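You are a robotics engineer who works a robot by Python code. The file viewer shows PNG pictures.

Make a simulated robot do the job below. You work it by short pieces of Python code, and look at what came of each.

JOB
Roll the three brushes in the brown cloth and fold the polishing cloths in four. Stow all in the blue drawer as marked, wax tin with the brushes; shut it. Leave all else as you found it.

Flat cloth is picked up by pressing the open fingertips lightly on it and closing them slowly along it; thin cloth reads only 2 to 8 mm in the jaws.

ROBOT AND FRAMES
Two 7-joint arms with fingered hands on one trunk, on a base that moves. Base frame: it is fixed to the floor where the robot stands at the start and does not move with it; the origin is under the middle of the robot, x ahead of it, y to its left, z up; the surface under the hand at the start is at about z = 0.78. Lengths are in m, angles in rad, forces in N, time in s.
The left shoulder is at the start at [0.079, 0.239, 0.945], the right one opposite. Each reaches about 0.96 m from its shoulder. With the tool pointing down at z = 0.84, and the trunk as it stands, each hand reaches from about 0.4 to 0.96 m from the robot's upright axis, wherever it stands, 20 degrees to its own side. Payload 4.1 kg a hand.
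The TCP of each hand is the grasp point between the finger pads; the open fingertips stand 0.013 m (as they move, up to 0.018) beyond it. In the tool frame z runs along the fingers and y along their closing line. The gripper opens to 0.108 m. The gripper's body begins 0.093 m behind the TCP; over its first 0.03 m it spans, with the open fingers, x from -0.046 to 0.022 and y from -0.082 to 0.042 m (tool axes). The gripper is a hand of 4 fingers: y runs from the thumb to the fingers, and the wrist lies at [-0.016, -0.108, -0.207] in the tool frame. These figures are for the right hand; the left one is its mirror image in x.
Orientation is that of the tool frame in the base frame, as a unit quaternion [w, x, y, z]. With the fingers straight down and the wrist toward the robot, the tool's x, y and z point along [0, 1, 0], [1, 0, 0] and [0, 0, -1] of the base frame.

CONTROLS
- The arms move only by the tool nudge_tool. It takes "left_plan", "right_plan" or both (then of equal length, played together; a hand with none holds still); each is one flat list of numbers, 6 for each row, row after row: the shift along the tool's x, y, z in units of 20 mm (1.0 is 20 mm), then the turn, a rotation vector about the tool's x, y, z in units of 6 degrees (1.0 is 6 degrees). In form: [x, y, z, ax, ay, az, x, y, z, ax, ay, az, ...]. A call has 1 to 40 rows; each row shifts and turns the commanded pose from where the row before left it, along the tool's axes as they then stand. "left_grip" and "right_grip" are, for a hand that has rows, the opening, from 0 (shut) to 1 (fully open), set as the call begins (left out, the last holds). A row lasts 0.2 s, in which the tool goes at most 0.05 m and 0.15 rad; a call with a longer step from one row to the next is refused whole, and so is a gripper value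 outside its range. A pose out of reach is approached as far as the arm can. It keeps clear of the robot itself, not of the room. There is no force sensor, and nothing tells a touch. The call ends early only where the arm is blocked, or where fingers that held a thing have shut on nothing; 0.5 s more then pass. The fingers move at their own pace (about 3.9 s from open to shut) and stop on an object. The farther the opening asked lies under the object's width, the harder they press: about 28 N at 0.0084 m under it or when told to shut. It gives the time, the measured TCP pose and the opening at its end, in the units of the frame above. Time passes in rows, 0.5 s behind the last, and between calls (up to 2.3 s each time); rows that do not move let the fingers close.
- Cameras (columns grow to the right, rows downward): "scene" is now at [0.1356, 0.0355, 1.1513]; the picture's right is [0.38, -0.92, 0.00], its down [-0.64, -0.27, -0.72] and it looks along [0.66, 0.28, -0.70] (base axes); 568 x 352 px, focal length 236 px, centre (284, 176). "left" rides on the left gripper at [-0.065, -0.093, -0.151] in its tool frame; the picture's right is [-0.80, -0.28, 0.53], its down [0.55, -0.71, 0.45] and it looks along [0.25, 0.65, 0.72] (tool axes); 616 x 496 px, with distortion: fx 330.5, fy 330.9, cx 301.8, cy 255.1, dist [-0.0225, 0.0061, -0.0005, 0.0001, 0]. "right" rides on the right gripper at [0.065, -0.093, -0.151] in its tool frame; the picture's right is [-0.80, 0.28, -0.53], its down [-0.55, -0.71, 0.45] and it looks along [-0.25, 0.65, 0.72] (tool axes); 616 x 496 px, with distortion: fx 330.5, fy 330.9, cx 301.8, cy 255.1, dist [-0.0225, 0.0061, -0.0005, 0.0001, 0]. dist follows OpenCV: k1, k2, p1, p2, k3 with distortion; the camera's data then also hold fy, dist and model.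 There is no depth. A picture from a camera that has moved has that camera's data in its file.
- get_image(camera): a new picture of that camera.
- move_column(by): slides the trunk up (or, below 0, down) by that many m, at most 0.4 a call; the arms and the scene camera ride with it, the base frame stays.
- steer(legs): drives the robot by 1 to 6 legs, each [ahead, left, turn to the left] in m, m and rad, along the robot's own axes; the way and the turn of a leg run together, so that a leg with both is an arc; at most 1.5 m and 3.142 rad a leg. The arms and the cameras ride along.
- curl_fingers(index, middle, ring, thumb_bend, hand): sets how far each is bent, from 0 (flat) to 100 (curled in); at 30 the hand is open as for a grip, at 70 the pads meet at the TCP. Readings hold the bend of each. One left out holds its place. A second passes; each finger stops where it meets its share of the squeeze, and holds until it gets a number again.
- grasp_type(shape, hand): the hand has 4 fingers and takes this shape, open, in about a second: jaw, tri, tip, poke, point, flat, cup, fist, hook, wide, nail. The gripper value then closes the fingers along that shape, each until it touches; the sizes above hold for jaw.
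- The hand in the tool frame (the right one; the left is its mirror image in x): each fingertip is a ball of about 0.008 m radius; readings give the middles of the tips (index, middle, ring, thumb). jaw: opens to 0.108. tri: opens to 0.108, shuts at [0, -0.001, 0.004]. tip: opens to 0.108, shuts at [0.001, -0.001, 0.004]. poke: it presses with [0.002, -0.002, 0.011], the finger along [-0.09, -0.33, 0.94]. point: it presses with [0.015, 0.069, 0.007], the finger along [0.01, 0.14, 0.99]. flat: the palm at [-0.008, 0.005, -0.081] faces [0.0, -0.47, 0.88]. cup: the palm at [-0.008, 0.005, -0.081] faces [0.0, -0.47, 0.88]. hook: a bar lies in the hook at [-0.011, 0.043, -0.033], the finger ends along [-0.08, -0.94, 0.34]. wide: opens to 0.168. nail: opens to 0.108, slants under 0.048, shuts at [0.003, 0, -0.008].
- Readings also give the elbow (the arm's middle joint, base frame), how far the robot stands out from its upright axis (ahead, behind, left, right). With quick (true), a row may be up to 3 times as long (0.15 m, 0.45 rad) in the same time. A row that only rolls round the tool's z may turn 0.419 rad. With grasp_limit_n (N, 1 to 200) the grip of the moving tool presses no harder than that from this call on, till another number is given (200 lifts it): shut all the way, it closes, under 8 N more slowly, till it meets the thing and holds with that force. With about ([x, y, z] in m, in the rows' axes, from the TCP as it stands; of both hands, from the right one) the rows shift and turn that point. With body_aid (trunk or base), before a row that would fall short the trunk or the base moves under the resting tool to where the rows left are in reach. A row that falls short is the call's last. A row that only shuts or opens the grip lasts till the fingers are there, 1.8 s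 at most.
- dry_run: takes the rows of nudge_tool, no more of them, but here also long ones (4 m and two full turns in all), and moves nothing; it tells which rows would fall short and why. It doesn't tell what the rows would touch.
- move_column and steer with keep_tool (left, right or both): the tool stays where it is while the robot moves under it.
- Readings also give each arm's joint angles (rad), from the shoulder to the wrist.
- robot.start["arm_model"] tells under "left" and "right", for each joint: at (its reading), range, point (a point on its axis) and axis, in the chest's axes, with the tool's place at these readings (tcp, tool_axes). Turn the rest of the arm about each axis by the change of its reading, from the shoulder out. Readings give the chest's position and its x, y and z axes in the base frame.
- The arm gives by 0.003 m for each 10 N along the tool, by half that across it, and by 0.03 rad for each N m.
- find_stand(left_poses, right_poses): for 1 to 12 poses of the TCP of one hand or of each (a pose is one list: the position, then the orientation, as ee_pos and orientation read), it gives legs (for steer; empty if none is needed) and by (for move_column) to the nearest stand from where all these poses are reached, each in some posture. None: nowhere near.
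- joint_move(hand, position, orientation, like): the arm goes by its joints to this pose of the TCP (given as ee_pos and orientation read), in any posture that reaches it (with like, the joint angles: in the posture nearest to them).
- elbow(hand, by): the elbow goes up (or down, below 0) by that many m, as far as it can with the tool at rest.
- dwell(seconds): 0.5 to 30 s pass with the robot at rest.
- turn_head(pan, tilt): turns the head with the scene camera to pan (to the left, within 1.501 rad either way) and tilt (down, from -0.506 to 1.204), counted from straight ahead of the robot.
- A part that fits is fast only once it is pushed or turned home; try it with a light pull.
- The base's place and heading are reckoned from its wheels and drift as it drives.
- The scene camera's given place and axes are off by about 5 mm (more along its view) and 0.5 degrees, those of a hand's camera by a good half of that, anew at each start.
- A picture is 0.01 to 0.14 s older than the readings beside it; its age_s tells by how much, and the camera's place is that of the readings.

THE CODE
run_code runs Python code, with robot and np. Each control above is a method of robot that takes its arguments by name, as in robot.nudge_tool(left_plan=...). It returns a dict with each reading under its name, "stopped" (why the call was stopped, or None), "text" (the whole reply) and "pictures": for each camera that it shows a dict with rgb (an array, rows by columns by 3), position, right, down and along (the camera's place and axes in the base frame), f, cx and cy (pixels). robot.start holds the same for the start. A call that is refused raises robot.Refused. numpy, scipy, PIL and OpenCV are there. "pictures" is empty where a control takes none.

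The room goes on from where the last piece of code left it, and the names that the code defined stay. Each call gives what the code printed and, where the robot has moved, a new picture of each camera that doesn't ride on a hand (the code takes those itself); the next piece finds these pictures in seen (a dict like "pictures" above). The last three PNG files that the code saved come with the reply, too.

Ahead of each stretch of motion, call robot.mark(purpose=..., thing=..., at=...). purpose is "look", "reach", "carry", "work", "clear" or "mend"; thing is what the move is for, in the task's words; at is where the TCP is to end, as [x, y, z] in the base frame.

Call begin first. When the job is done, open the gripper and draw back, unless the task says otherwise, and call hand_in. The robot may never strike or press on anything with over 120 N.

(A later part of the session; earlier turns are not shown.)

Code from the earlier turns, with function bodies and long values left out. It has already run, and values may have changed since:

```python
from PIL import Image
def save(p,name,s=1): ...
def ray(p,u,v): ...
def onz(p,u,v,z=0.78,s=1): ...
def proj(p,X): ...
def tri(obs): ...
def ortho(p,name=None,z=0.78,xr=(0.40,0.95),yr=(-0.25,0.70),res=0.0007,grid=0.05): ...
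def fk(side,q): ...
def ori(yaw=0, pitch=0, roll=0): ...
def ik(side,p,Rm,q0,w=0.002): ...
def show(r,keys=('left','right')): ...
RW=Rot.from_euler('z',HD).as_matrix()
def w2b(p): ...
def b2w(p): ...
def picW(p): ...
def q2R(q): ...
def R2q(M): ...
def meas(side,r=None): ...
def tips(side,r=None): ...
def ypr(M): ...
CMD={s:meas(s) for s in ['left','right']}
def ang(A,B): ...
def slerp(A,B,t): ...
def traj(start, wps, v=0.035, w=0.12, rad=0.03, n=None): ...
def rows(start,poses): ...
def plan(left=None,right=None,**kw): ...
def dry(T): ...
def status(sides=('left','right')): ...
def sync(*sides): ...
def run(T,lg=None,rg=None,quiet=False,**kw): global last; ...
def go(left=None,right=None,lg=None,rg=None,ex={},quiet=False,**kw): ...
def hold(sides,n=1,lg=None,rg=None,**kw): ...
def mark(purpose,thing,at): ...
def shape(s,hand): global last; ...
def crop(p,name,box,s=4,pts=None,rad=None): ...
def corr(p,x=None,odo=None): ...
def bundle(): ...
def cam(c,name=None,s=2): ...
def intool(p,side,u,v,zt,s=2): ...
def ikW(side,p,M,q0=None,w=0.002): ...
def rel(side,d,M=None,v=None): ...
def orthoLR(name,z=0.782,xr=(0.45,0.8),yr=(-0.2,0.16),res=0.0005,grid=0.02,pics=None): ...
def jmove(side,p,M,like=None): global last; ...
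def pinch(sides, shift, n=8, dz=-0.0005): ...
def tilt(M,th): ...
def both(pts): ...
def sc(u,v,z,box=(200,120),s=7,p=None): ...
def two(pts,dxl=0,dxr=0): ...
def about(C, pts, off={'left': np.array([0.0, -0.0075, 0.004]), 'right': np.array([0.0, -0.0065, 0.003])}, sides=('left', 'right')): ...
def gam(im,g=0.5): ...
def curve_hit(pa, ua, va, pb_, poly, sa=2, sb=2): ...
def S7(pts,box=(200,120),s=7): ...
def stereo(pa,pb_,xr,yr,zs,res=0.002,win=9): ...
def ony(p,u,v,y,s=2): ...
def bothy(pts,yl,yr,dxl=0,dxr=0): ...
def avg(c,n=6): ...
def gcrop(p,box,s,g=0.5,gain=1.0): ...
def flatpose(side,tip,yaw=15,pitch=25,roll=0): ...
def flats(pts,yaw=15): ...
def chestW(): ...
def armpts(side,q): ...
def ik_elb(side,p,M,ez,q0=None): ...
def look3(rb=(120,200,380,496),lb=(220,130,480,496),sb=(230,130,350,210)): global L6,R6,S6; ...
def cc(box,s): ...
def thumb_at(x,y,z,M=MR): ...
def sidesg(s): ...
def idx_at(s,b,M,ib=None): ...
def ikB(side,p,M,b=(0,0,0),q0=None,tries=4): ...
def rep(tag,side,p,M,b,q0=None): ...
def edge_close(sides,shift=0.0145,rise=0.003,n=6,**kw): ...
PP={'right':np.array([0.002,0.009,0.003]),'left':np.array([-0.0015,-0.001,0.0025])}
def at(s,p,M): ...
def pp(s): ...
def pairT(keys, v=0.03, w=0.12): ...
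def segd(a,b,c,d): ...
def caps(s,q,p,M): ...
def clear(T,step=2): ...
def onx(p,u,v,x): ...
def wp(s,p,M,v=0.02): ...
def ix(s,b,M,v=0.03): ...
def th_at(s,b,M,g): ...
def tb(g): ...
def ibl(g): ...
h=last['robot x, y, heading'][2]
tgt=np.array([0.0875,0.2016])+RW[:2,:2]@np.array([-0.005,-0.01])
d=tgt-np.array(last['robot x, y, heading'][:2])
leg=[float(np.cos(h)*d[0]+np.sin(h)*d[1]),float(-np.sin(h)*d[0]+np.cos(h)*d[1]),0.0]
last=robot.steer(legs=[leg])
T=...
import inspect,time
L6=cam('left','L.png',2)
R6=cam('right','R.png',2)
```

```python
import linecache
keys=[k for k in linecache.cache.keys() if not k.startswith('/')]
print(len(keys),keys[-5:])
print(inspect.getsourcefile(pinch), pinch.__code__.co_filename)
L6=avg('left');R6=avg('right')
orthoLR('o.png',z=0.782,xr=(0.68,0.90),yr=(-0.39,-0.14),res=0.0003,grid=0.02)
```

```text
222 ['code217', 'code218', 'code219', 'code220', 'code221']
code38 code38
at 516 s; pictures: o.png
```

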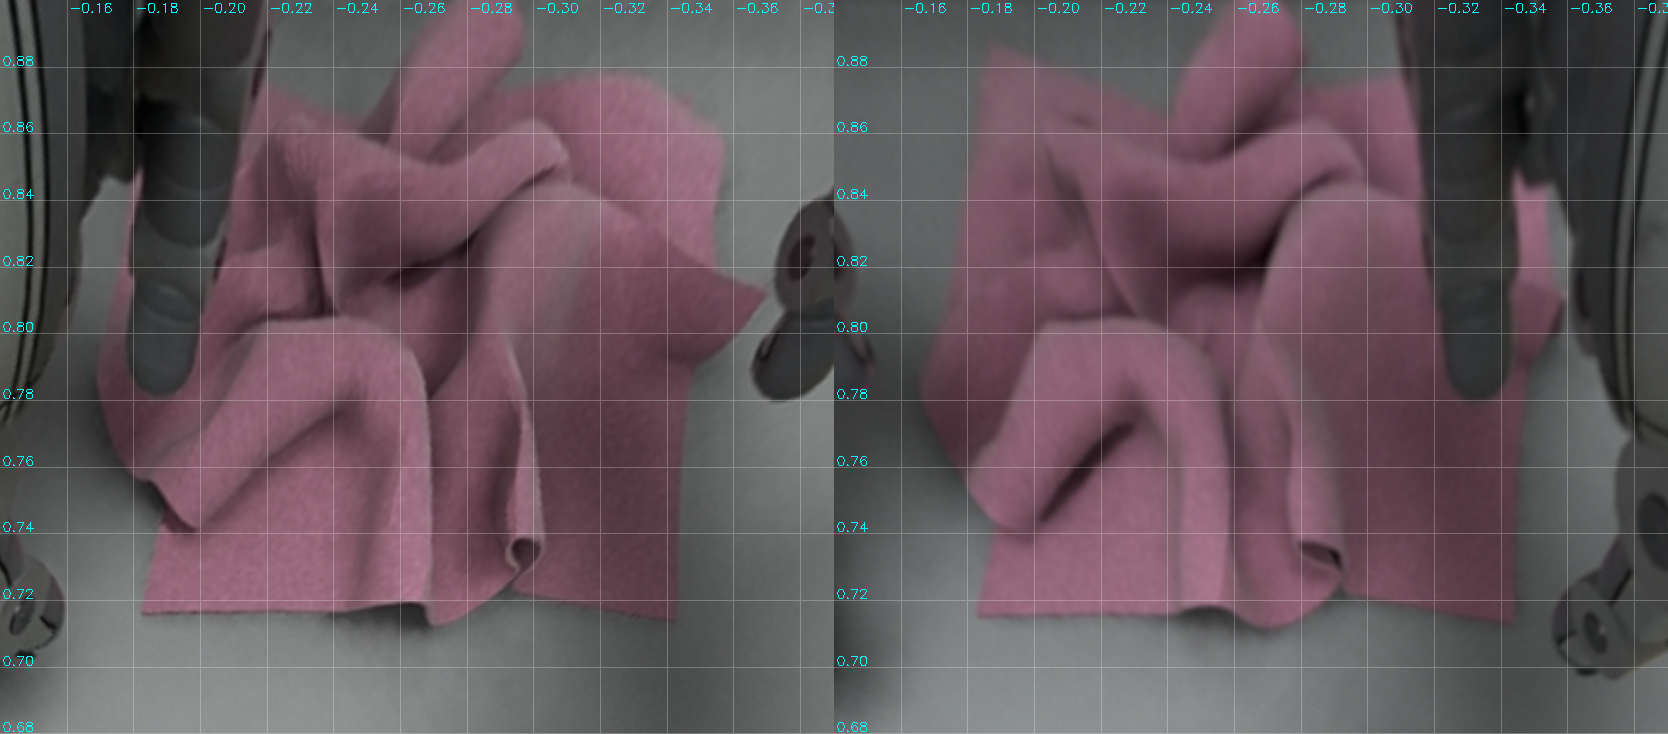

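```python
sync('left','right')
TH={s:np.array(last[s+'_fingertips'][3]) for s in ('left','right')};IX={s:np.array(last[s+'_fingertips'][0]) for s in ('left','right')}
print(TH,IX)
def tw(s,b,M,v=0.02): return (np.array(b,float)-M@TH[s],M,v)
print('roll end',[onz(L6,u,v,z,2).round(3) for u,v,z in [(668,880,0.81),(715,985,0.782),(660,830,0.782)]])
Ml=ori(-30,22);Mr=ori(30,22);ZP=0.787
T=plan(left=[tw('left',(0.725,-0.196,0.805),Ml,0.02),tw('left',(0.726,-0.196,ZP),Ml,0.007)],right=[tw('right',(0.725,-0.332,0.805),Mr,0.02),tw('right',(0.726,-0.332,ZP),Mr,0.007)],rad=0.005)
dry(T);clear(T,2)
```

```text
{'left': array([ 0.0025, -0.031 ,  0.0037]), 'right': array([-0.0032, -0.0311,  0.0016])} {'left': array([-0.0005,  0.0298,  0.0041]), 'right': array([-0.0001,  0.03  ,  0.0041])}
roll end [array([ 0.672, -0.133,  0.81 ]), array([ 0.653, -0.114,  0.782]), array([ 0.696, -0.132,  0.782])]
DRY 7 rows: every row is in reach
left fingertips at the last pose, as now bent (base frame): [[0.878, 0.041, 0.809], [0.835, 0.071, 0.847], [0.837, 0.09, 0.855], [0.828, 0.068, 0.787]]
right fingertips at the last pose, as now bent (base frame): [[0.884, -0.033, 0.808], [0.847, -0.07, 0.846], [0.851, -0.089, 0.853], [0.839, -0.068, 0.786]]
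0 gap 0.055 cam-cam err 0.0 0.0 elb [0.47 0.2  1.06] [ 0.31 -0.56  1.07]
2 gap 0.067 cam-cam err 0.0 0.0 elb [0.45 0.19 1.  ] [ 0.29 -0.55  1.  ]
4 gap 0.063 fing-fing err 0.0 0.0 elb [0.44 0.19 0.98] [ 0.28 -0.54  0.97]
6 gap 0.063 fing-fing err 0.0 0.0 elb [0.43 0.19 0.97] [ 0.28 -0.54  0.96]
6 gap 0.063 fing-fing err 0.0 0.0 elb [0.43 0.19 0.97] [ 0.28 -0.54  0.96]
at 516 s; pictures: scene
```

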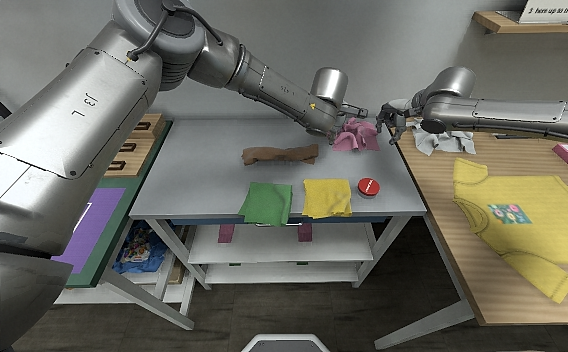

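```python
mark('reach','pink polishing cloth',T['right'][-1][0]);run(T)
print(tips('left')[[0,3]].round(4),tips('right')[[0,3]].round(4))
L6=avg('left',2);R6=avg('right',2)
Image.fromarray(np.hstack([gcrop(L6,(220,230,420,440),3.6,0.8),gcrop(R6,(196,230,396,440),3.6,0.8)])).save('b.png')
```

```text
t 517.8 stopped None chest z 1.1228
  left [ 0.7484 -0.2119  0.8039] [-29.9  22.1   0.3] err mm [-0.1 -0.1  1.9] deg 0.4 w 0.0438 tip bend [53.0, 93.0, 95.0, 53.0] tipz [0.8113 0.8507 0.8569 0.7903] q [ 1.49  0.23 -1.89  1.22  0.23 -0.62  1.88] elb [0.47 0.18 1.09]
  right [ 0.7483 -0.3159  0.8037] [30.2 21.8 -0.2] err mm [-0.5 -0.8  3.6] deg 0.3 w 0.0451 tip bend [53.0, 93.0, 95.0, 53.0] tipz [0.811  0.8495 0.8568 0.7908] q [ 0.88  1.14 -1.25  1.63  0.66 -0.22  0.76] elb [ 0.3  -0.56  1.05]
[[ 0.7734 -0.2269  0.8113]
 [ 0.7272 -0.1978  0.7903]] [[ 0.7738 -0.3012  0.811 ]
 [ 0.7275 -0.3299  0.7908]]
at 518 s; pictures: scene, b.png
```

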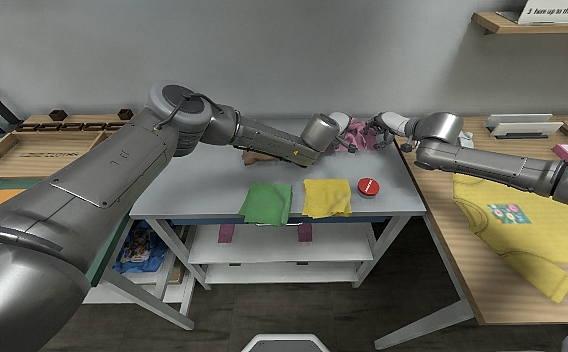

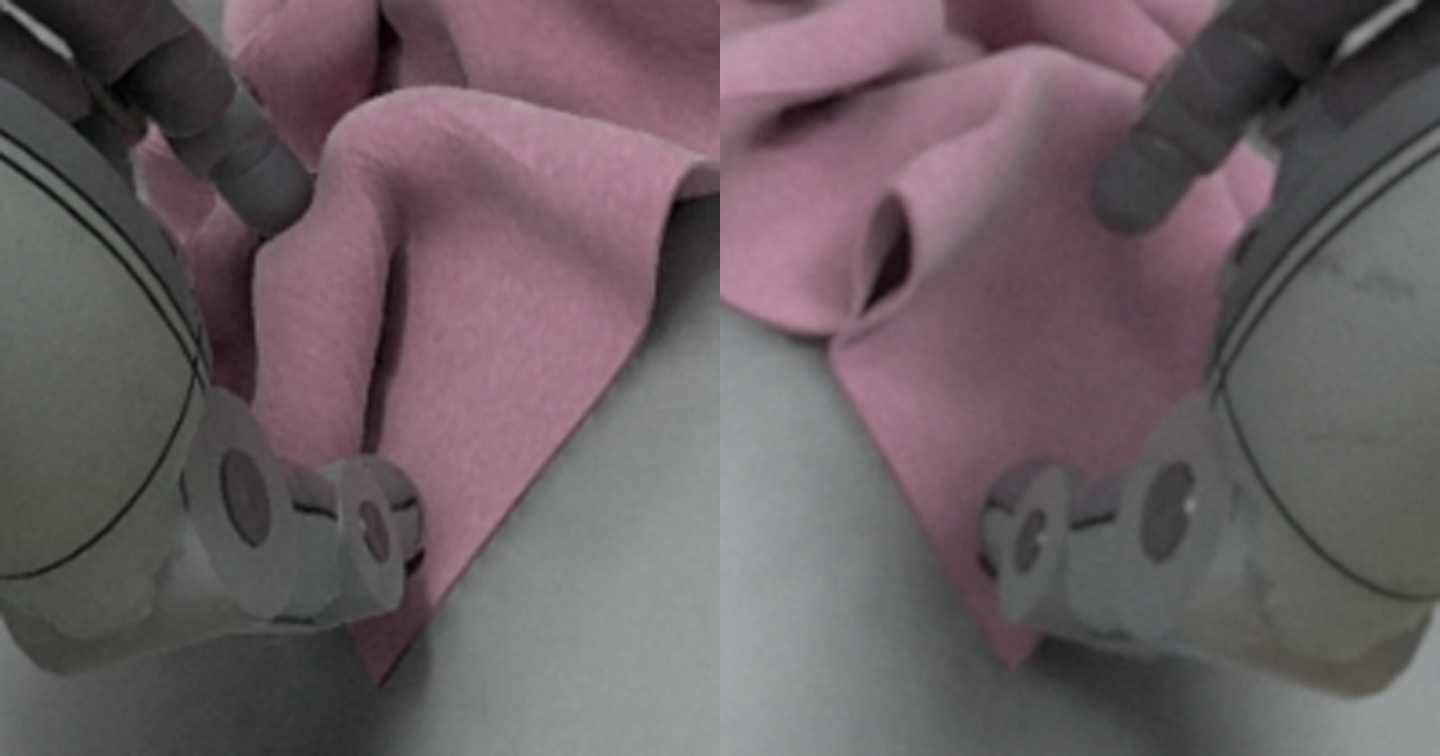

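```python
ZP=0.7873
T=plan(left=[tw('left',(0.715,-0.194,ZP),ori(-30,31),0.007),tw('left',(0.68,-0.186,ZP),ori(-34,28),0.012),tw('left',(0.645,-0.178,ZP),ori(-40,16),0.012)],right=[tw('right',(0.715,-0.337,ZP),ori(30,24),0.007),tw('right',(0.68,-0.353,ZP),ori(36,22),0.012),tw('right',(0.645,-0.368,ZP),ori(44,16),0.012)])
dry(T);clear(T,4)
mark('work','pink polishing cloth',T['right'][-1][0]);run(T)
print(tips('left')[[0,3]].round(4),tips('right')[[0,3]].round(4))
L6=avg('left',3);R6=avg('right',3)
orthoLR('o.png',z=0.782,xr=(0.61,0.87),yr=(-0.40,-0.13),res=0.00034,grid=0.02)
save(L6,'L.png',1.5);save(R6,'R.png',1.5)
```

```text
DRY 9 rows: every row is in reach
left fingertips at the last pose, as now bent (base frame): [[0.792, 0.042, 0.803], [0.758, 0.077, 0.847], [0.764, 0.094, 0.854], [0.747, 0.076, 0.788]]
right fingertips at the last pose, as now bent (base frame): [[0.798, -0.065, 0.802], [0.773, -0.106, 0.845], [0.782, -0.123, 0.853], [0.762, -0.108, 0.788]]
0 gap 0.068 fing-fing err 0.0 0.0 elb [0.42 0.19 0.95] [ 0.28 -0.56  1.01]
4 gap 0.088 fing-fing err 0.0 0.0 elb [0.41 0.22 0.93] [ 0.25 -0.57  1.  ]
8 gap 0.107 fing-fing err 0.0 0.0 elb [0.43 0.23 0.96] [ 0.23 -0.58  0.99]
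8 gap 0.107 fing-fing err 0.0 0.0 elb [0.43 0.23 0.96] [ 0.23 -0.57  0.96]
t 520.1 stopped None chest z 1.1217
  left [ 0.6668 -0.1982  0.8021] [-40.2  16.2   0.6] err mm [1.4 0.2 2.7] deg 0.6 w 0.0458 tip bend [53.0, 93.0, 95.0, 52.0] tipz [0.8065 0.851  0.8579 0.79  ] q [ 1.56  0.35 -1.94  1.52  0.25 -0.61  1.84] elb [0.47 0.21 1.12]
  right [ 0.6648 -0.3451  0.8028] [44.2 16.1 -0.4] err mm [0.8 0.1 5.4] deg 0.4 w 0.0467 tip bend [53.0, 93.0, 95.0, 53.0] tipz [0.8072 0.8507 0.8588 0.791 ] q [ 1.27  1.35 -1.89  1.76  0.75  0.12  0.72] elb [ 0.29 -0.57  1.16]
[[ 0.6893 -0.2178  0.8065]
 [ 0.646  -0.1771  0.79  ]] [[ 0.6864 -0.3243  0.8072]
 [ 0.6454 -0.3685  0.791 ]]
at 520 s; pictures: scene, o.png, L.png, R.png
```

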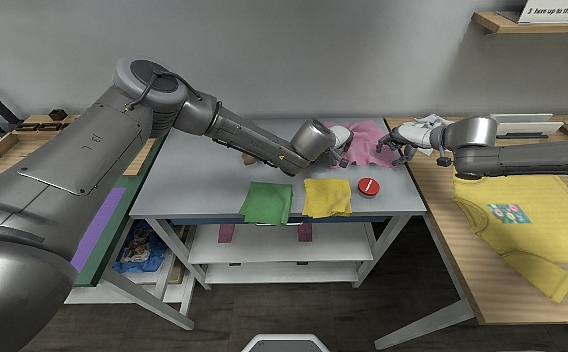

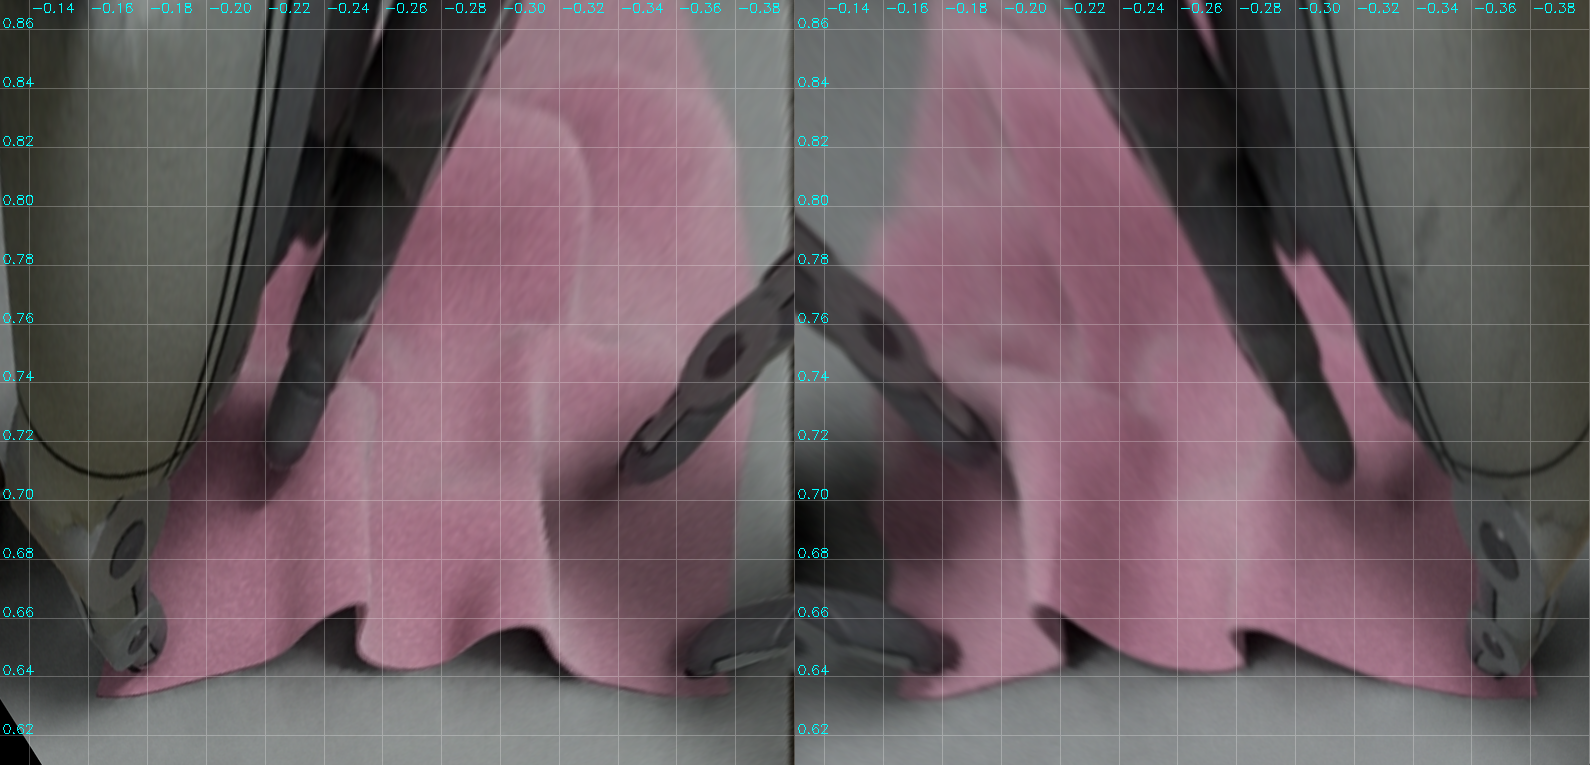

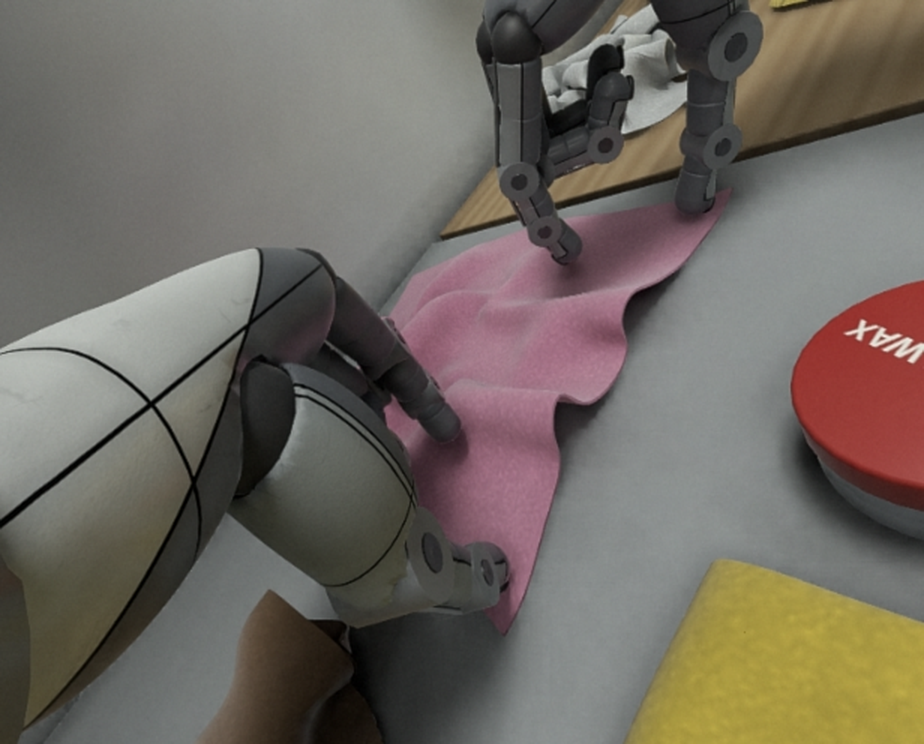

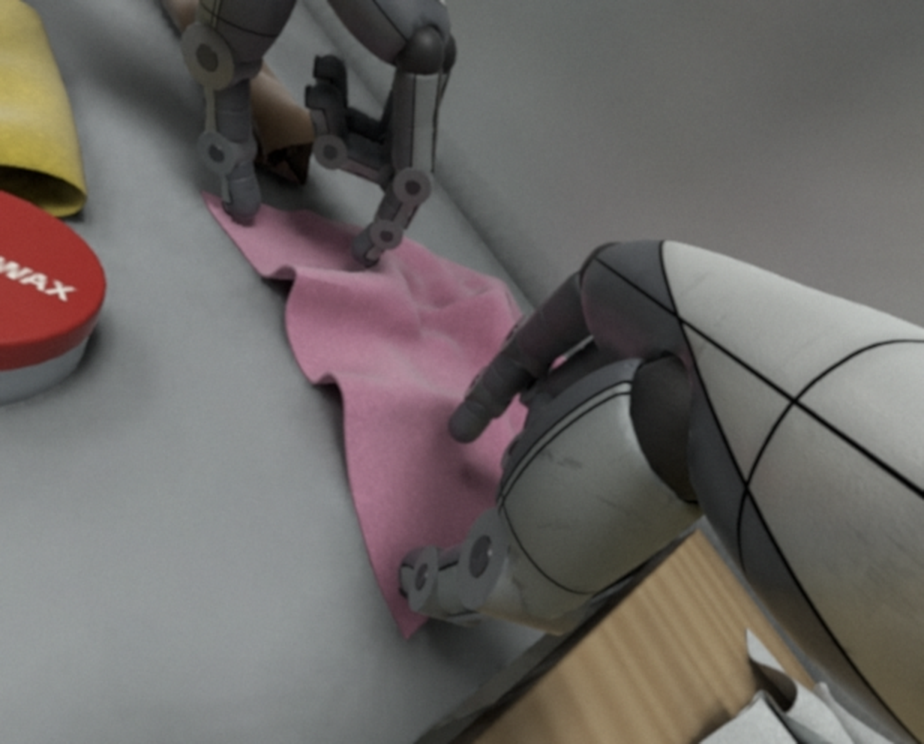

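```python
Ml=ori(-38,0.6);Mr=ori(46,2.3)
T=plan(left=[tw('left',(0.645,-0.178,0.7874),Ml,0.008)],right=[tw('right',(0.645,-0.368,0.7876),Mr,0.008)],w=0.08)
mark('reach','pink polishing cloth',T['right'][-1][0]);run(T)
print(tips('left')[[0,3]].round(4),tips('right')[[0,3]].round(4))
mark('work','pink polishing cloth',CMD['right'][0]+[0.014,0.014,0.035])
pinch(['left','right'],0.02,n=10,dz=0)
print(tips('left')[[0,3]].round(4),tips('right')[[0,3]].round(4))
L6=avg('left',2);R6=avg('right',2)
a=np.hstack([gcrop(L6,(220,230,420,440),3.6,0.8),gcrop(R6,(196,230,396,440),3.6,0.8)])
Image.fromarray(a).save('a.png')
```

```text
t 521.6 stopped None chest z 1.1226
  left [ 0.6691 -0.1995  0.7933] [-37.7   0.4   0.2] err mm [ 1.3 -0.5  1.9] deg 0.4 w 0.0474 tip bend [53.0, 93.0, 95.0, 52.0] tipz [0.7894 0.8452 0.8532 0.7896] q [ 1.81  0.19 -2.16  1.42  0.91 -0.42  1.63] elb [0.46 0.13 1.2 ]
  right [ 0.6645 -0.3426  0.7944] [46.   2.  -0.1] err mm [0.3 0.9 4. ] deg 0.3 w 0.0506 tip bend [53.0, 93.0, 95.0, 50.0] tipz [0.7913 0.8452 0.8546 0.7902] q [ 1.69  1.15 -2.45  1.69  0.73  0.19  0.97] elb [ 0.35 -0.51  1.23]
[[ 0.6924 -0.2182  0.7894]
 [ 0.6436 -0.1762  0.7896]] [[ 0.6855 -0.321   0.7913]
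 [ 0.6429 -0.3688  0.7902]]
t 524.3 stopped None chest z 1.124
  left [ 0.6846 -0.212   0.7931] [-37.7   0.6   0.2] err mm [ 1.  -0.6  1.7] deg 0.4 w 0.0 tip bend [71.0, 97.0, 98.0, 68.0] tipz [0.7892 0.8501 0.8589 0.7897] q [ 1.74  0.17 -2.06  1.33  1.02 -0.47  1.44] elb [0.46 0.13 1.17]
  right [ 0.6774 -0.3294  0.7944] [45.9  2.1  0. ] err mm [-0.8 -0.3  4. ] deg 0.2 w 0.0048 tip bend [71.0, 93.0, 95.0, 64.0] tipz [0.792  0.8452 0.8546 0.791 ] q [ 1.68  1.11 -2.44  1.66  0.74  0.19  0.98] elb [ 0.37 -0.5   1.23]
[[ 0.6846 -0.2134  0.7892]
 [ 0.6755 -0.2059  0.7897]] [[ 0.6767 -0.3275  0.792 ]
 [ 0.6653 -0.3416  0.791 ]]
at 525 s; pictures: scene, a.png
```

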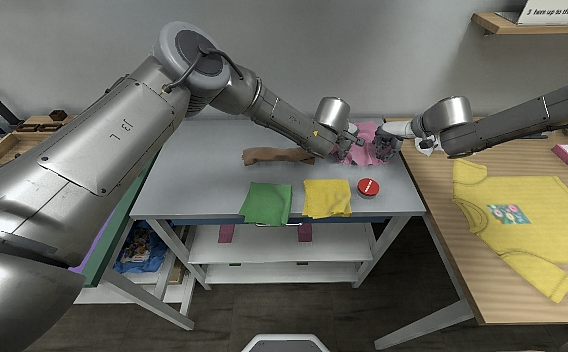

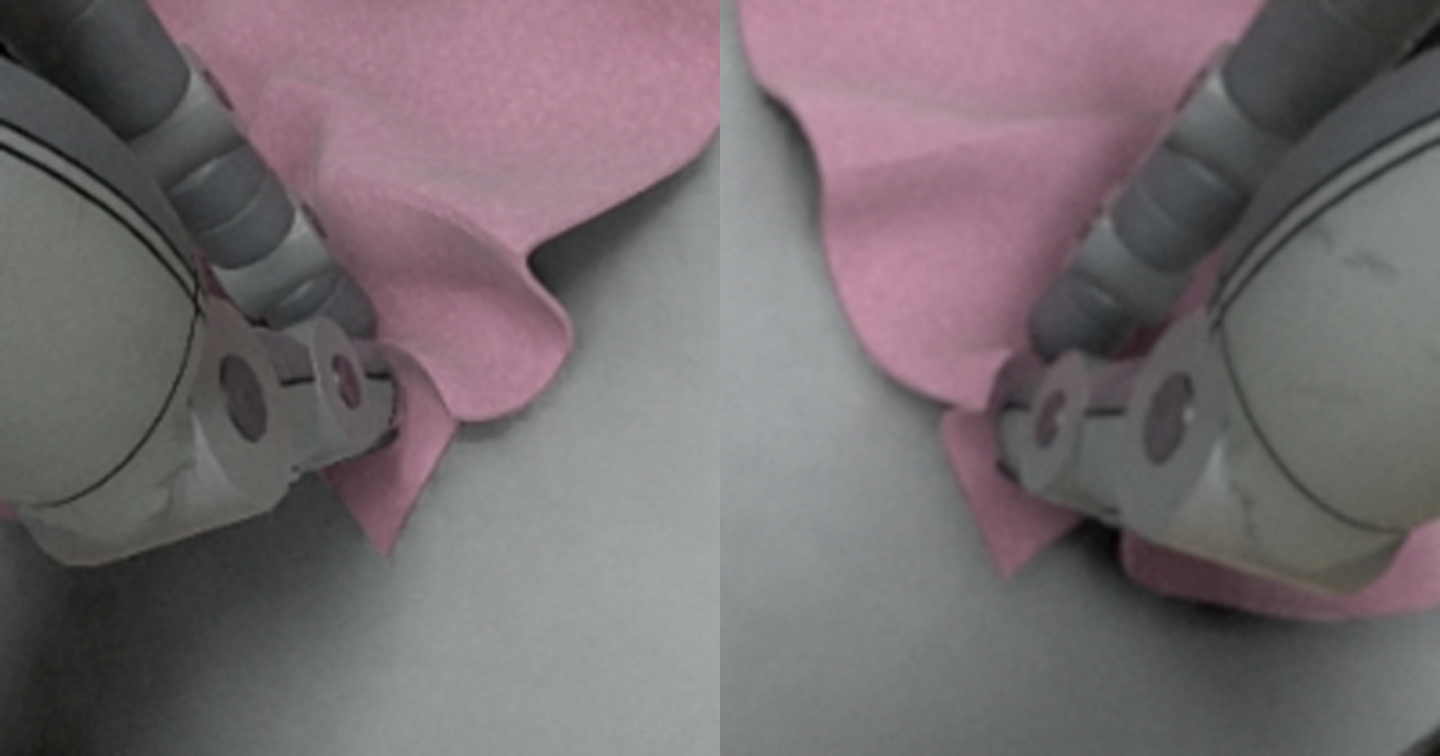

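```python
T=plan(left=[rel('left',(0,0,0.002),None,0.001)],right=[rel('right',(0,0,0.003),None,0.001)])
run(T,lg=0,rg=0,quiet=True);print(last['left_gripper_width'],last['right_gripper_width'])
print(pp('left'),pp('right'))
T=pairT([((0.675,-0.27,0.835),89,0.138,None,None,0.008)])
run(T)
print(tips('left')[[0,3]].round(4),tips('right')[[0,3]].round(4))
L6=avg('left',2);R6=avg('right',2)
save(L6,'L.png',1.5);save(R6,'R.png',1.5)
```

```text
0.0 0.0
[ 0.6803664  -0.21070733  0.78889325] [ 0.6750861  -0.33007902  0.78883004]
t 527.8 stopped None chest z 1.1224
  left [ 0.6805 -0.2028  0.8394] [-37.7   0.6   0.2] err mm [ 1.  -1.2 -0.1] deg 0.4 w 0.0 tip bend [71.0, 100.0, 100.0, 68.0] tipz [0.8355 0.9024 0.9107 0.836 ] q [ 1.84  0.24 -2.05  1.44  1.07 -0.48  1.44] elb [0.46 0.14 1.22]
  right [ 0.6767 -0.339   0.8392] [45.9  2.3  0.1] err mm [-0.1 -1.  -0.4] deg 0.1 w 0.0 tip bend [70.0, 100.0, 100.0, 67.0] tipz [0.8348 0.9021 0.9095 0.8352] q [ 1.82  1.14 -2.55  1.68  0.64  0.26  1.12] elb [ 0.35 -0.5   1.27]
[[ 0.6804 -0.2043  0.8355]
 [ 0.6713 -0.1967  0.836 ]] [[ 0.6767 -0.3357  0.8348]
 [ 0.6678 -0.3482  0.8352]]
at 528 s; pictures: scene, L.png, R.png
```

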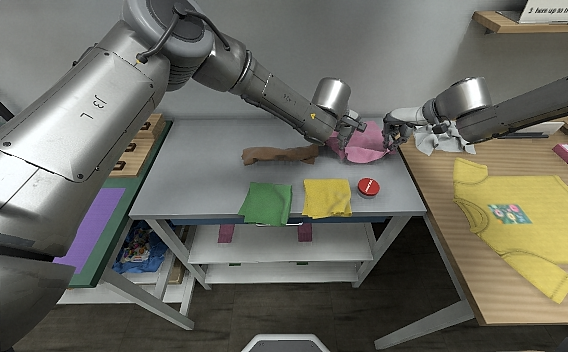

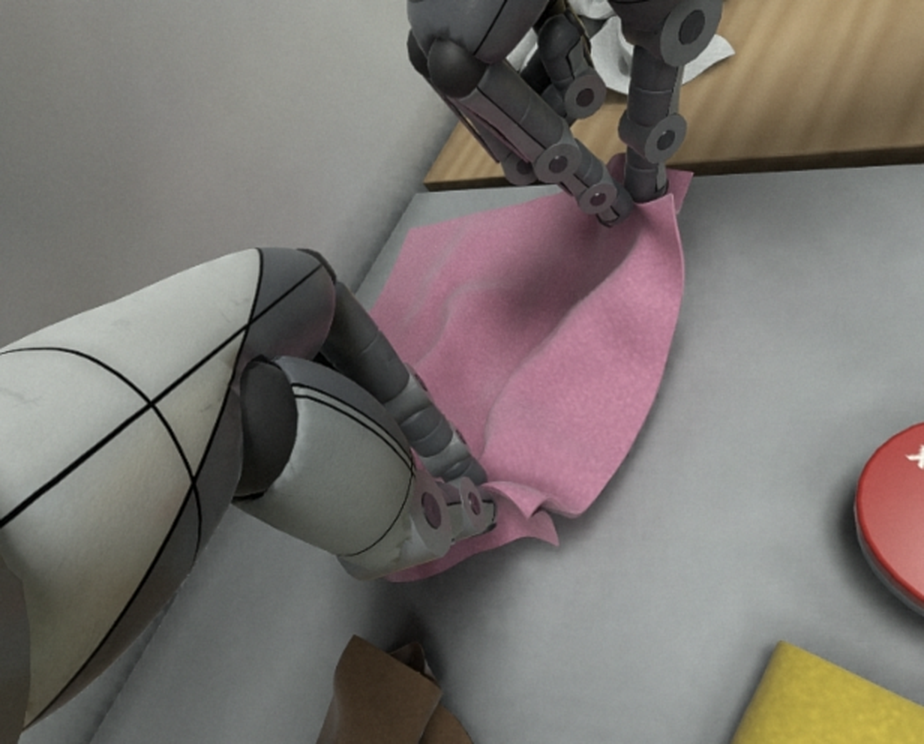

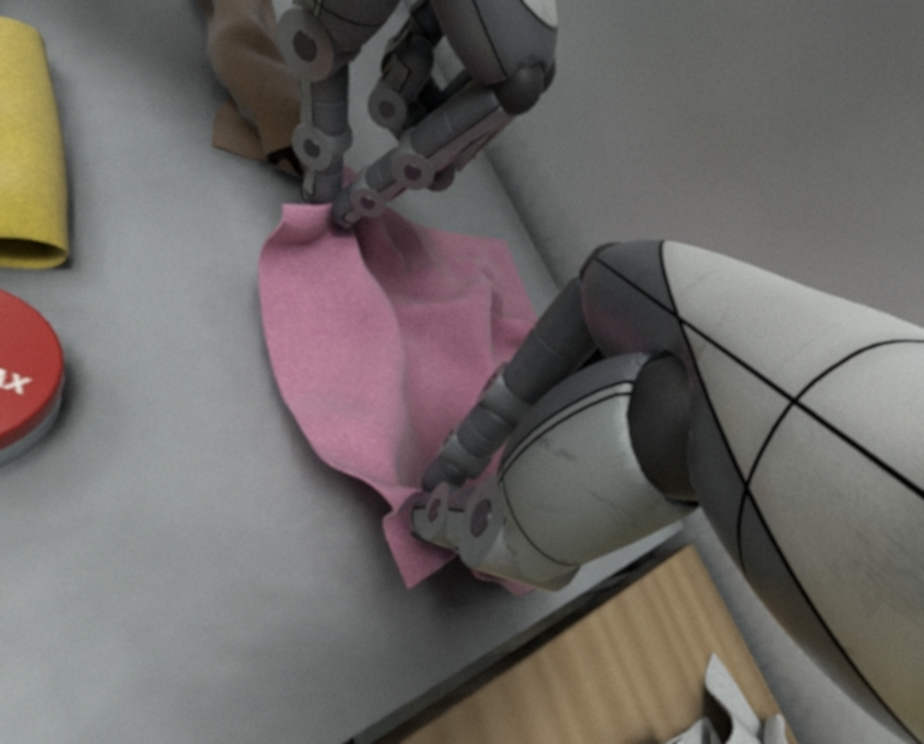

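```python
SEP=0.148
T=pairT([((0.70,-0.262,0.94),86,SEP,ori(-42,2),ori(42,4),0.025),((0.69,-0.19,1.045),72,SEP,ori(-54,2),ori(30,6),0.028),((0.675,0.02,1.06),36,SEP,ori(-80,0),ori(8,8),0.03),((0.665,0.22,1.035),0,SEP,ori(-102,0),ori(-12,10),0.028)],v=0.028)
dry(T);clear(T,3)
```

```text
DRY 27 rows: right hand would fall short: row 12, 13, 14, 15, 16, 17, 18, 19, 20, 21, 22, 23, 24, 25, 26, 27 (row 12: joint 3, 7 at its end (1 is at the shoulder); short by 0.009 m and 0.017 rad; the last pose is in reach with the trunk moved by -0.1 m; with body_aid the robot looks for a place from which the rows are in reach)
left fingertips at the last pose, as now bent (base frame): [[0.804, 0.478, 1.036], [0.815, 0.48, 1.103], [0.833, 0.48, 1.111], [0.806, 0.49, 1.037]]
right fingertips at the last pose, as now bent (base frame): [[0.662, 0.47, 1.037], [0.645, 0.46, 1.102], [0.639, 0.443, 1.109], [0.647, 0.469, 1.035]]
0 gap 0.088 hand-hand err 0.0 0.1 elb [0.47 0.19 1.1 ] [ 0.33 -0.55  1.19]
3 gap 0.097 hand-hand err 0.0 0.0 elb [0.47 0.2  1.12] [ 0.32 -0.55  1.2 ]
6 gap 0.099 hand-hand err 0.0 0.0 elb [0.47 0.22 1.17] [ 0.3  -0.55  1.25]
9 gap 0.101 hand-hand err 0.0 0.0 elb [0.47 0.26 1.19] [ 0.3  -0.51  1.34]
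12 gap 0.101 hand-hand err 0.0 27.6 elb [0.46 0.3  1.19] [ 0.31 -0.44  1.41]
15 gap 0.101 hand-hand err 0.0 75.4 elb [0.46 0.33 1.18] [ 0.33 -0.37  1.42]
18 gap 0.102 hand-hand err 0.0 0.1 elb [0.45 0.35 1.19] [ 0.4  -0.36  1.35]
21 gap 0.100 fore-cam err 0.0 0.0 elb [0.44 0.36 1.19] [ 0.43 -0.27  1.32]
24 gap 0.025 fore-cam err 0.0 0.0 elb [0.44 0.36 1.2 ] [ 0.42 -0.16  1.33]
26 gap -0.034 fore-cam err 0.0 0.0 elb [0.44 0.36 1.2 ] [ 0.4  -0.1   1.32]
at 528 s; pictures: scene
```

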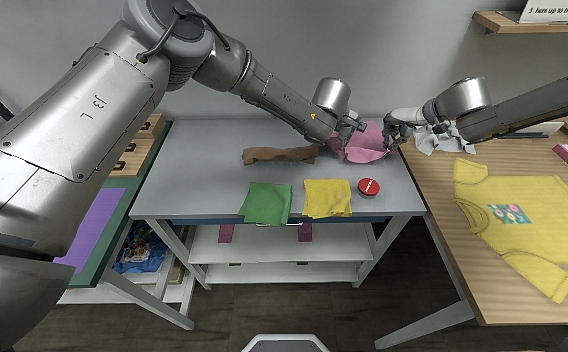

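```python
for keysP in [
 [((0.69,-0.262,0.94),84,SEP,ori(-42,5),ori(34,16),0.025),((0.68,-0.19,1.04),66,SEP,ori(-54,5),ori(22,20),0.028),((0.67,0.02,1.055),32,SEP,ori(-76,3),ori(10,16),0.03),((0.665,0.22,1.03),0,SEP,ori(-92,0),ori(2,12),0.028)],
 [((0.69,-0.255,0.94),80,SEP,ori(-42,5),ori(26,20),0.025),((0.68,-0.17,1.04),58,SEP,ori(-58,5),ori(12,22),0.028),((0.67,0.02,1.055),28,SEP,ori(-78,3),ori(6,18),0.03),((0.665,0.22,1.03),0,SEP,ori(-92,0),ori(2,12),0.028)]]:
    T=pairT(keysP,v=0.028);dry(T)
clear(T,3)
```

```text
DRY 26 rows: every row is in reach
left fingertips at the last pose, as now bent (base frame): [[0.805, 0.478, 1.031], [0.815, 0.482, 1.098], [0.833, 0.485, 1.106], [0.805, 0.49, 1.032]]
right fingertips at the last pose, as now bent (base frame): [[0.662, 0.471, 1.032], [0.646, 0.458, 1.097], [0.644, 0.44, 1.104], [0.648, 0.467, 1.03]]
DRY 26 rows: every row is in reach
left fingertips at the last pose, as now bent (base frame): [[0.804, 0.478, 1.032], [0.815, 0.482, 1.099], [0.833, 0.485, 1.107], [0.805, 0.49, 1.033]]
right fingertips at the last pose, as now bent (base frame): [[0.663, 0.471, 1.032], [0.646, 0.458, 1.096], [0.645, 0.44, 1.104], [0.648, 0.467, 1.03]]
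0 gap 0.092 hand-hand err 0.0 0.1 elb [0.47 0.2  1.09] [ 0.32 -0.56  1.2 ]
3 gap 0.108 fing-fing err 0.0 0.0 elb [0.47 0.22 1.11] [ 0.27 -0.57  1.23]
6 gap 0.108 fing-fing err 0.0 0.0 elb [0.47 0.24 1.15] [ 0.25 -0.6   1.15]
9 gap 0.109 fing-fing err 0.0 0.0 elb [0.47 0.27 1.17] [ 0.29 -0.58  1.15]
12 gap 0.108 fing-fing err 0.0 0.0 elb [0.46 0.31 1.17] [ 0.35 -0.53  1.19]
15 gap 0.108 fing-fing err 0.0 0.0 elb [0.45 0.34 1.17] [ 0.4  -0.45  1.24]
18 gap 0.108 fing-fing err 0.0 0.0 elb [0.45 0.36 1.17] [ 0.43 -0.35  1.28]
21 gap 0.104 upper-cam err 0.0 0.0 elb [0.44 0.38 1.18] [ 0.44 -0.25  1.3 ]
24 gap 0.037 upper-cam err 0.0 0.0 elb [0.43 0.39 1.18] [ 0.43 -0.17  1.3 ]
25 gap 0.015 upper-cam err 0.0 0.0 elb [0.43 0.39 1.18] [ 0.43 -0.14  1.29]
at 528 s; pictures: scene
```

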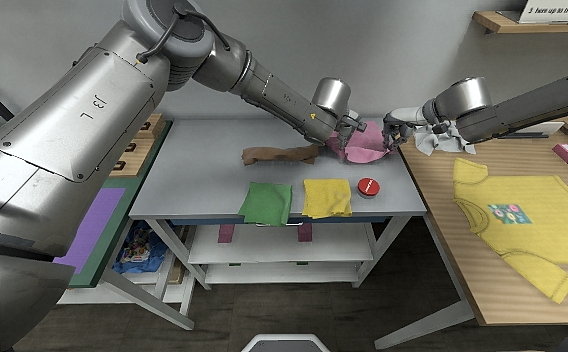

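```python
T=pairT([((0.69,-0.262,0.94),84,SEP,ori(-42,5),ori(34,16),0.022),((0.68,-0.19,1.045),66,SEP,ori(-54,5),ori(22,20),0.026),((0.67,0.02,1.06),32,SEP,ori(-76,3),ori(10,16),0.028),((0.665,0.215,1.03),0,SEP,ori(-90,0),ori(3,12),0.026)],v=0.028)
mark('carry','pink polishing cloth',T['right'][-1][0]);run(T)
L6=avg('left',2);R6=avg('right',2)
save(L6,'L.png',1.5);save(R6,'R.png',1.5)
```

```text
t 535.2 stopped None chest z 1.1223
  left [0.7401 0.2118 1.0346] [-89.7  -0.1   0.2] err mm [-0.4 -0.2  0.1] deg 0.4 w 0.0 tip bend [71.0, 100.0, 100.0, 69.0] tipz [1.0317 1.0976 1.106  1.0314] q [ 1.62  0.92 -1.3   1.07  2.29 -1.4  -1.08] elb [0.42 0.4  1.23]
  right [0.5926 0.2141 1.0347] [ 2.9 12.1  0.1] err mm [-0.5  0.5 -0.3] deg 0.2 w 0.0 tip bend [70.0, 100.0, 100.0, 67.0] tipz [1.0307 1.0958 1.1028 1.0291] q [ 2.13  0.25 -1.72  1.73  1.16 -1.27  2.04] elb [ 0.41 -0.14  1.33]
at 536 s; pictures: scene, L.png, R.png
```

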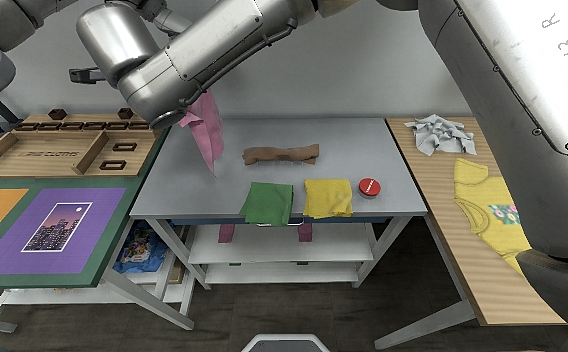

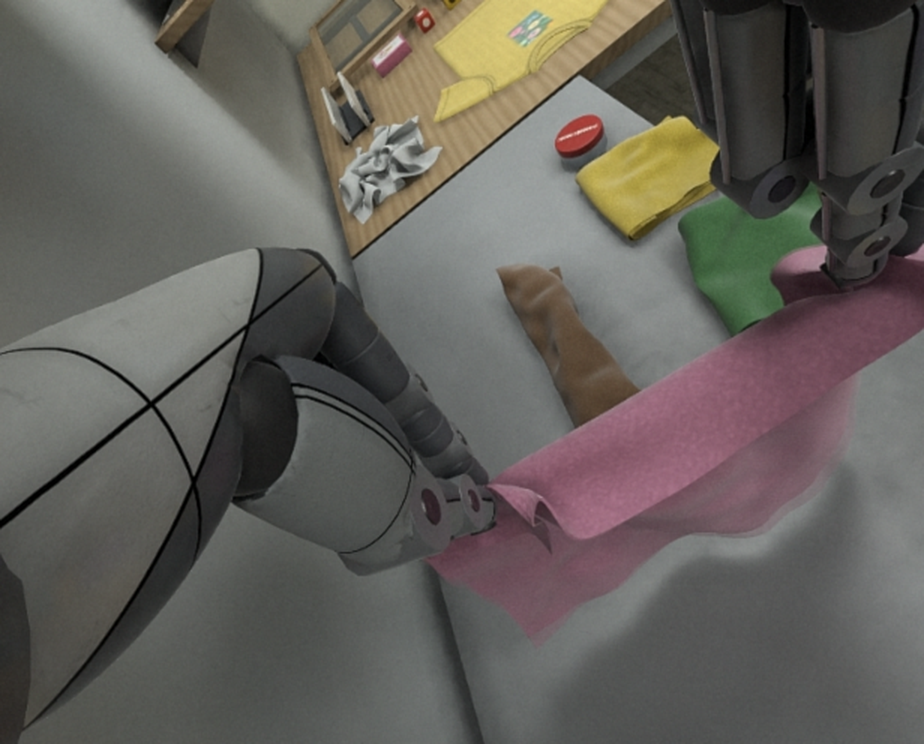

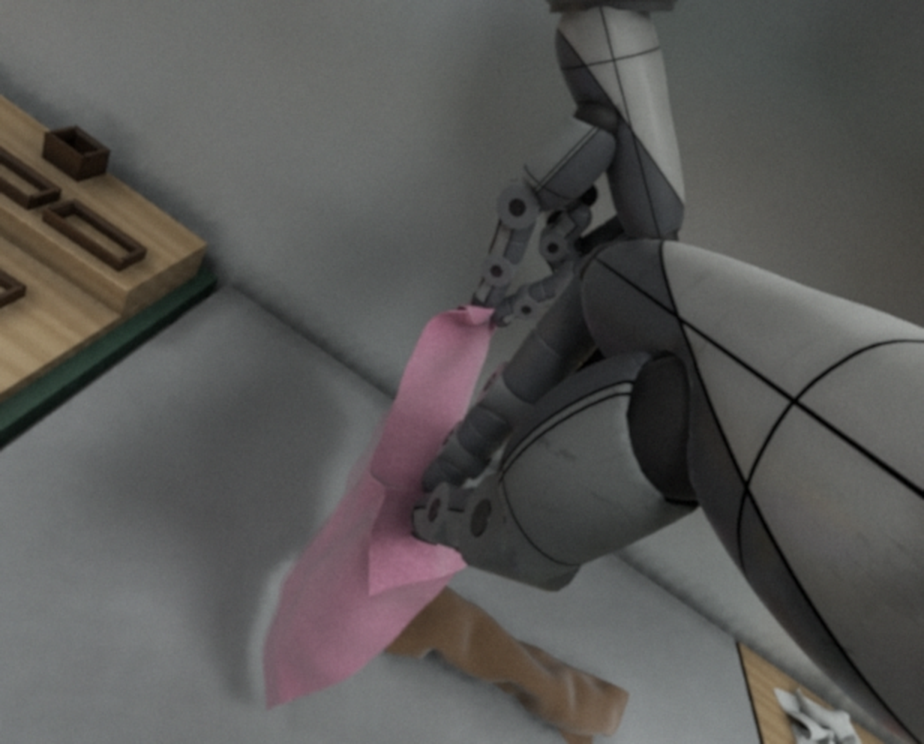

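```python
def leg_to(tgt,dh=0.0):
    o=last['robot x, y, heading'];h=o[2];d=np.array(tgt)-np.array(o[:2])
    return [float(np.cos(h)*d[0]+np.sin(h)*d[1]),float(-np.sin(h)*d[0]+np.cos(h)*d[1]),float(dh)]
leg=leg_to([-0.0316,0.3174]);print(leg,last['robot x, y, heading'])
mark('carry','pink polishing cloth',CMD['right'][0]+[-0.11,0.135,0])
last=robot.steer(legs=[leg]);print(last['robot x, y, heading'],last['stopped']);sync('left','right');status()
time.sleep(1.0)
print(pp('left'),pp('right'))
L6=avg('left',3);R6=avg('right',3);S6=avg('scene',4)
save(L6,'L.png',1.5);save(R6,'R.png',1.5);Image.fromarray(gcrop(S6,(160,80,260,210),7,0.8)).save('c.png')
```

```text
[-0.10909965150442705, 0.13940543763287203, 0.0] [0.0879, 0.1868, 0.077]
[-0.0347, 0.3235, 0.082] None
t 538.0 stopped None chest z 1.1223
  left [0.6334 0.3545 1.0343] [-89.8  -0.1   0.2] err mm [0. 0. 0.] deg 0.0 w 0.0 tip bend [71.0, 100.0, 100.0, 69.0] tipz [1.0314 1.0973 1.1057 1.0311] q [ 1.62  0.92 -1.3   1.07  2.29 -1.4  -1.07] elb [0.31 0.54 1.23]
  right [0.4862 0.3571 1.0344] [ 3.  12.   0.1] err mm [0. 0. 0.] deg 0.0 w 0.0 tip bend [70.0, 100.0, 100.0, 67.0] tipz [1.0304 1.0956 1.1026 1.0289] q [ 2.13  0.25 -1.72  1.73  1.16 -1.27  2.04] elb [0.3  0.01 1.33]
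[0.63188324 0.35751105 1.02979938] [0.48409375 0.35846766 1.02937802]
at 540 s; pictures: scene, L.png, R.png, c.png
```

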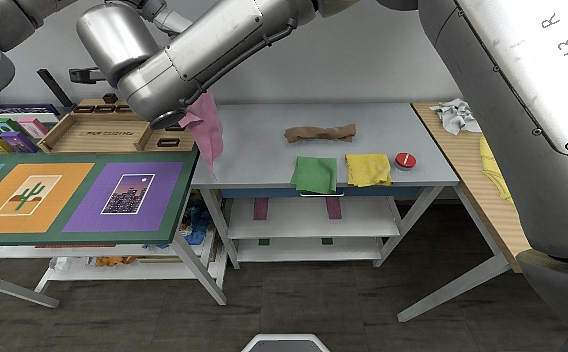

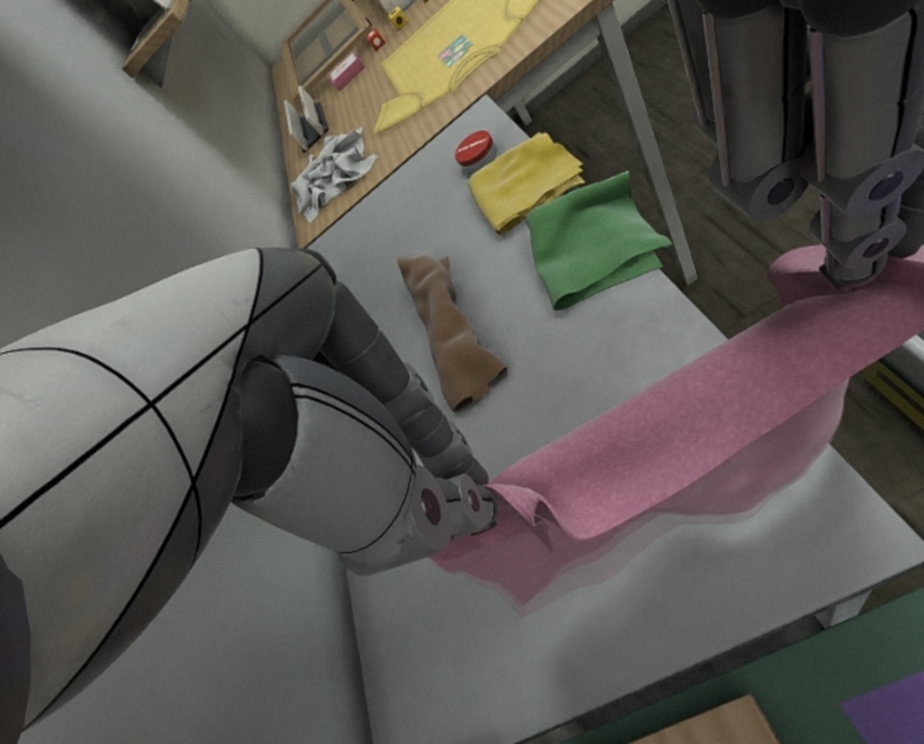

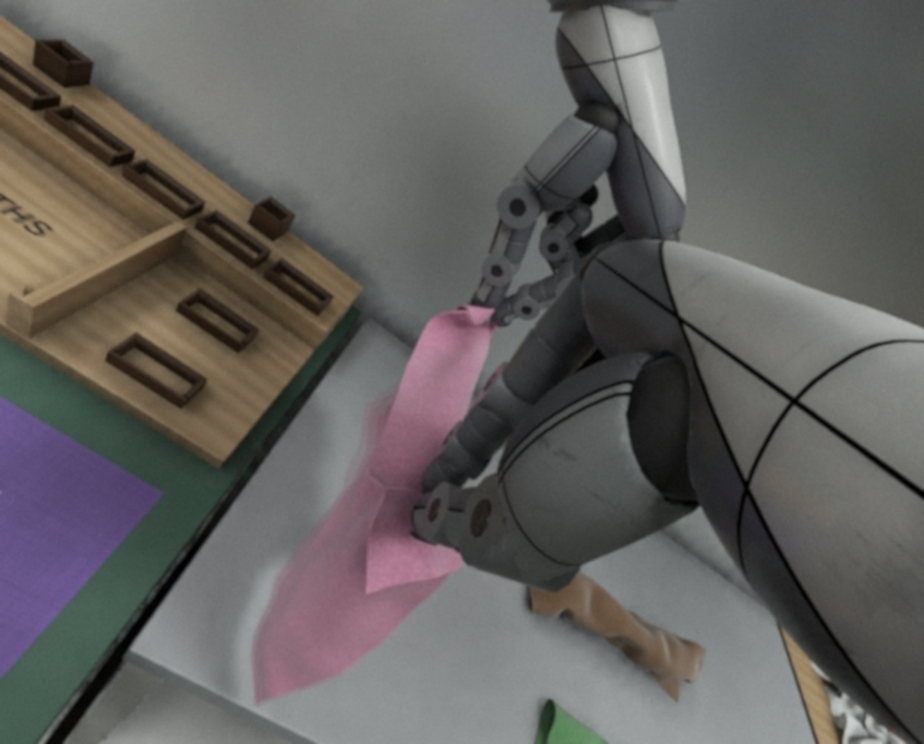

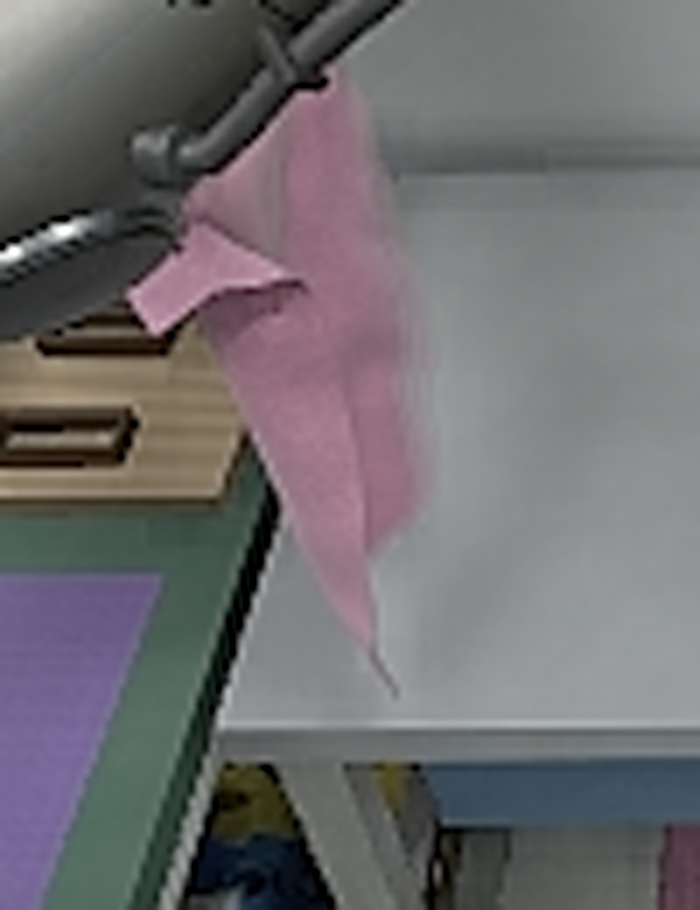

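```python
time.sleep(2.0)
L6=avg('left',3);R6=avg('right',3);S6=avg('scene',4)
save(L6,'L.png',1.5);save(R6,'R.png',1.5);Image.fromarray(gcrop(S6,(160,80,260,210),7,0.8)).save('c.png')
print('edge',[onz(R6,u,v,0.7805,1.5).round(3) for u,v in [(128,652),(335,744)]],[onz(L6,u,v,0.7805,1.5).round(3) for u,v in [(700,315),(900,518)]])
```

```text
edge [array([0.466, 0.415, 0.78 ]), array([0.472, 0.269, 0.78 ])] [array([0.475, 0.187, 0.78 ]), array([0.472, 0.39 , 0.78 ])]
at 541 s; pictures: L.png, R.png, c.png
```

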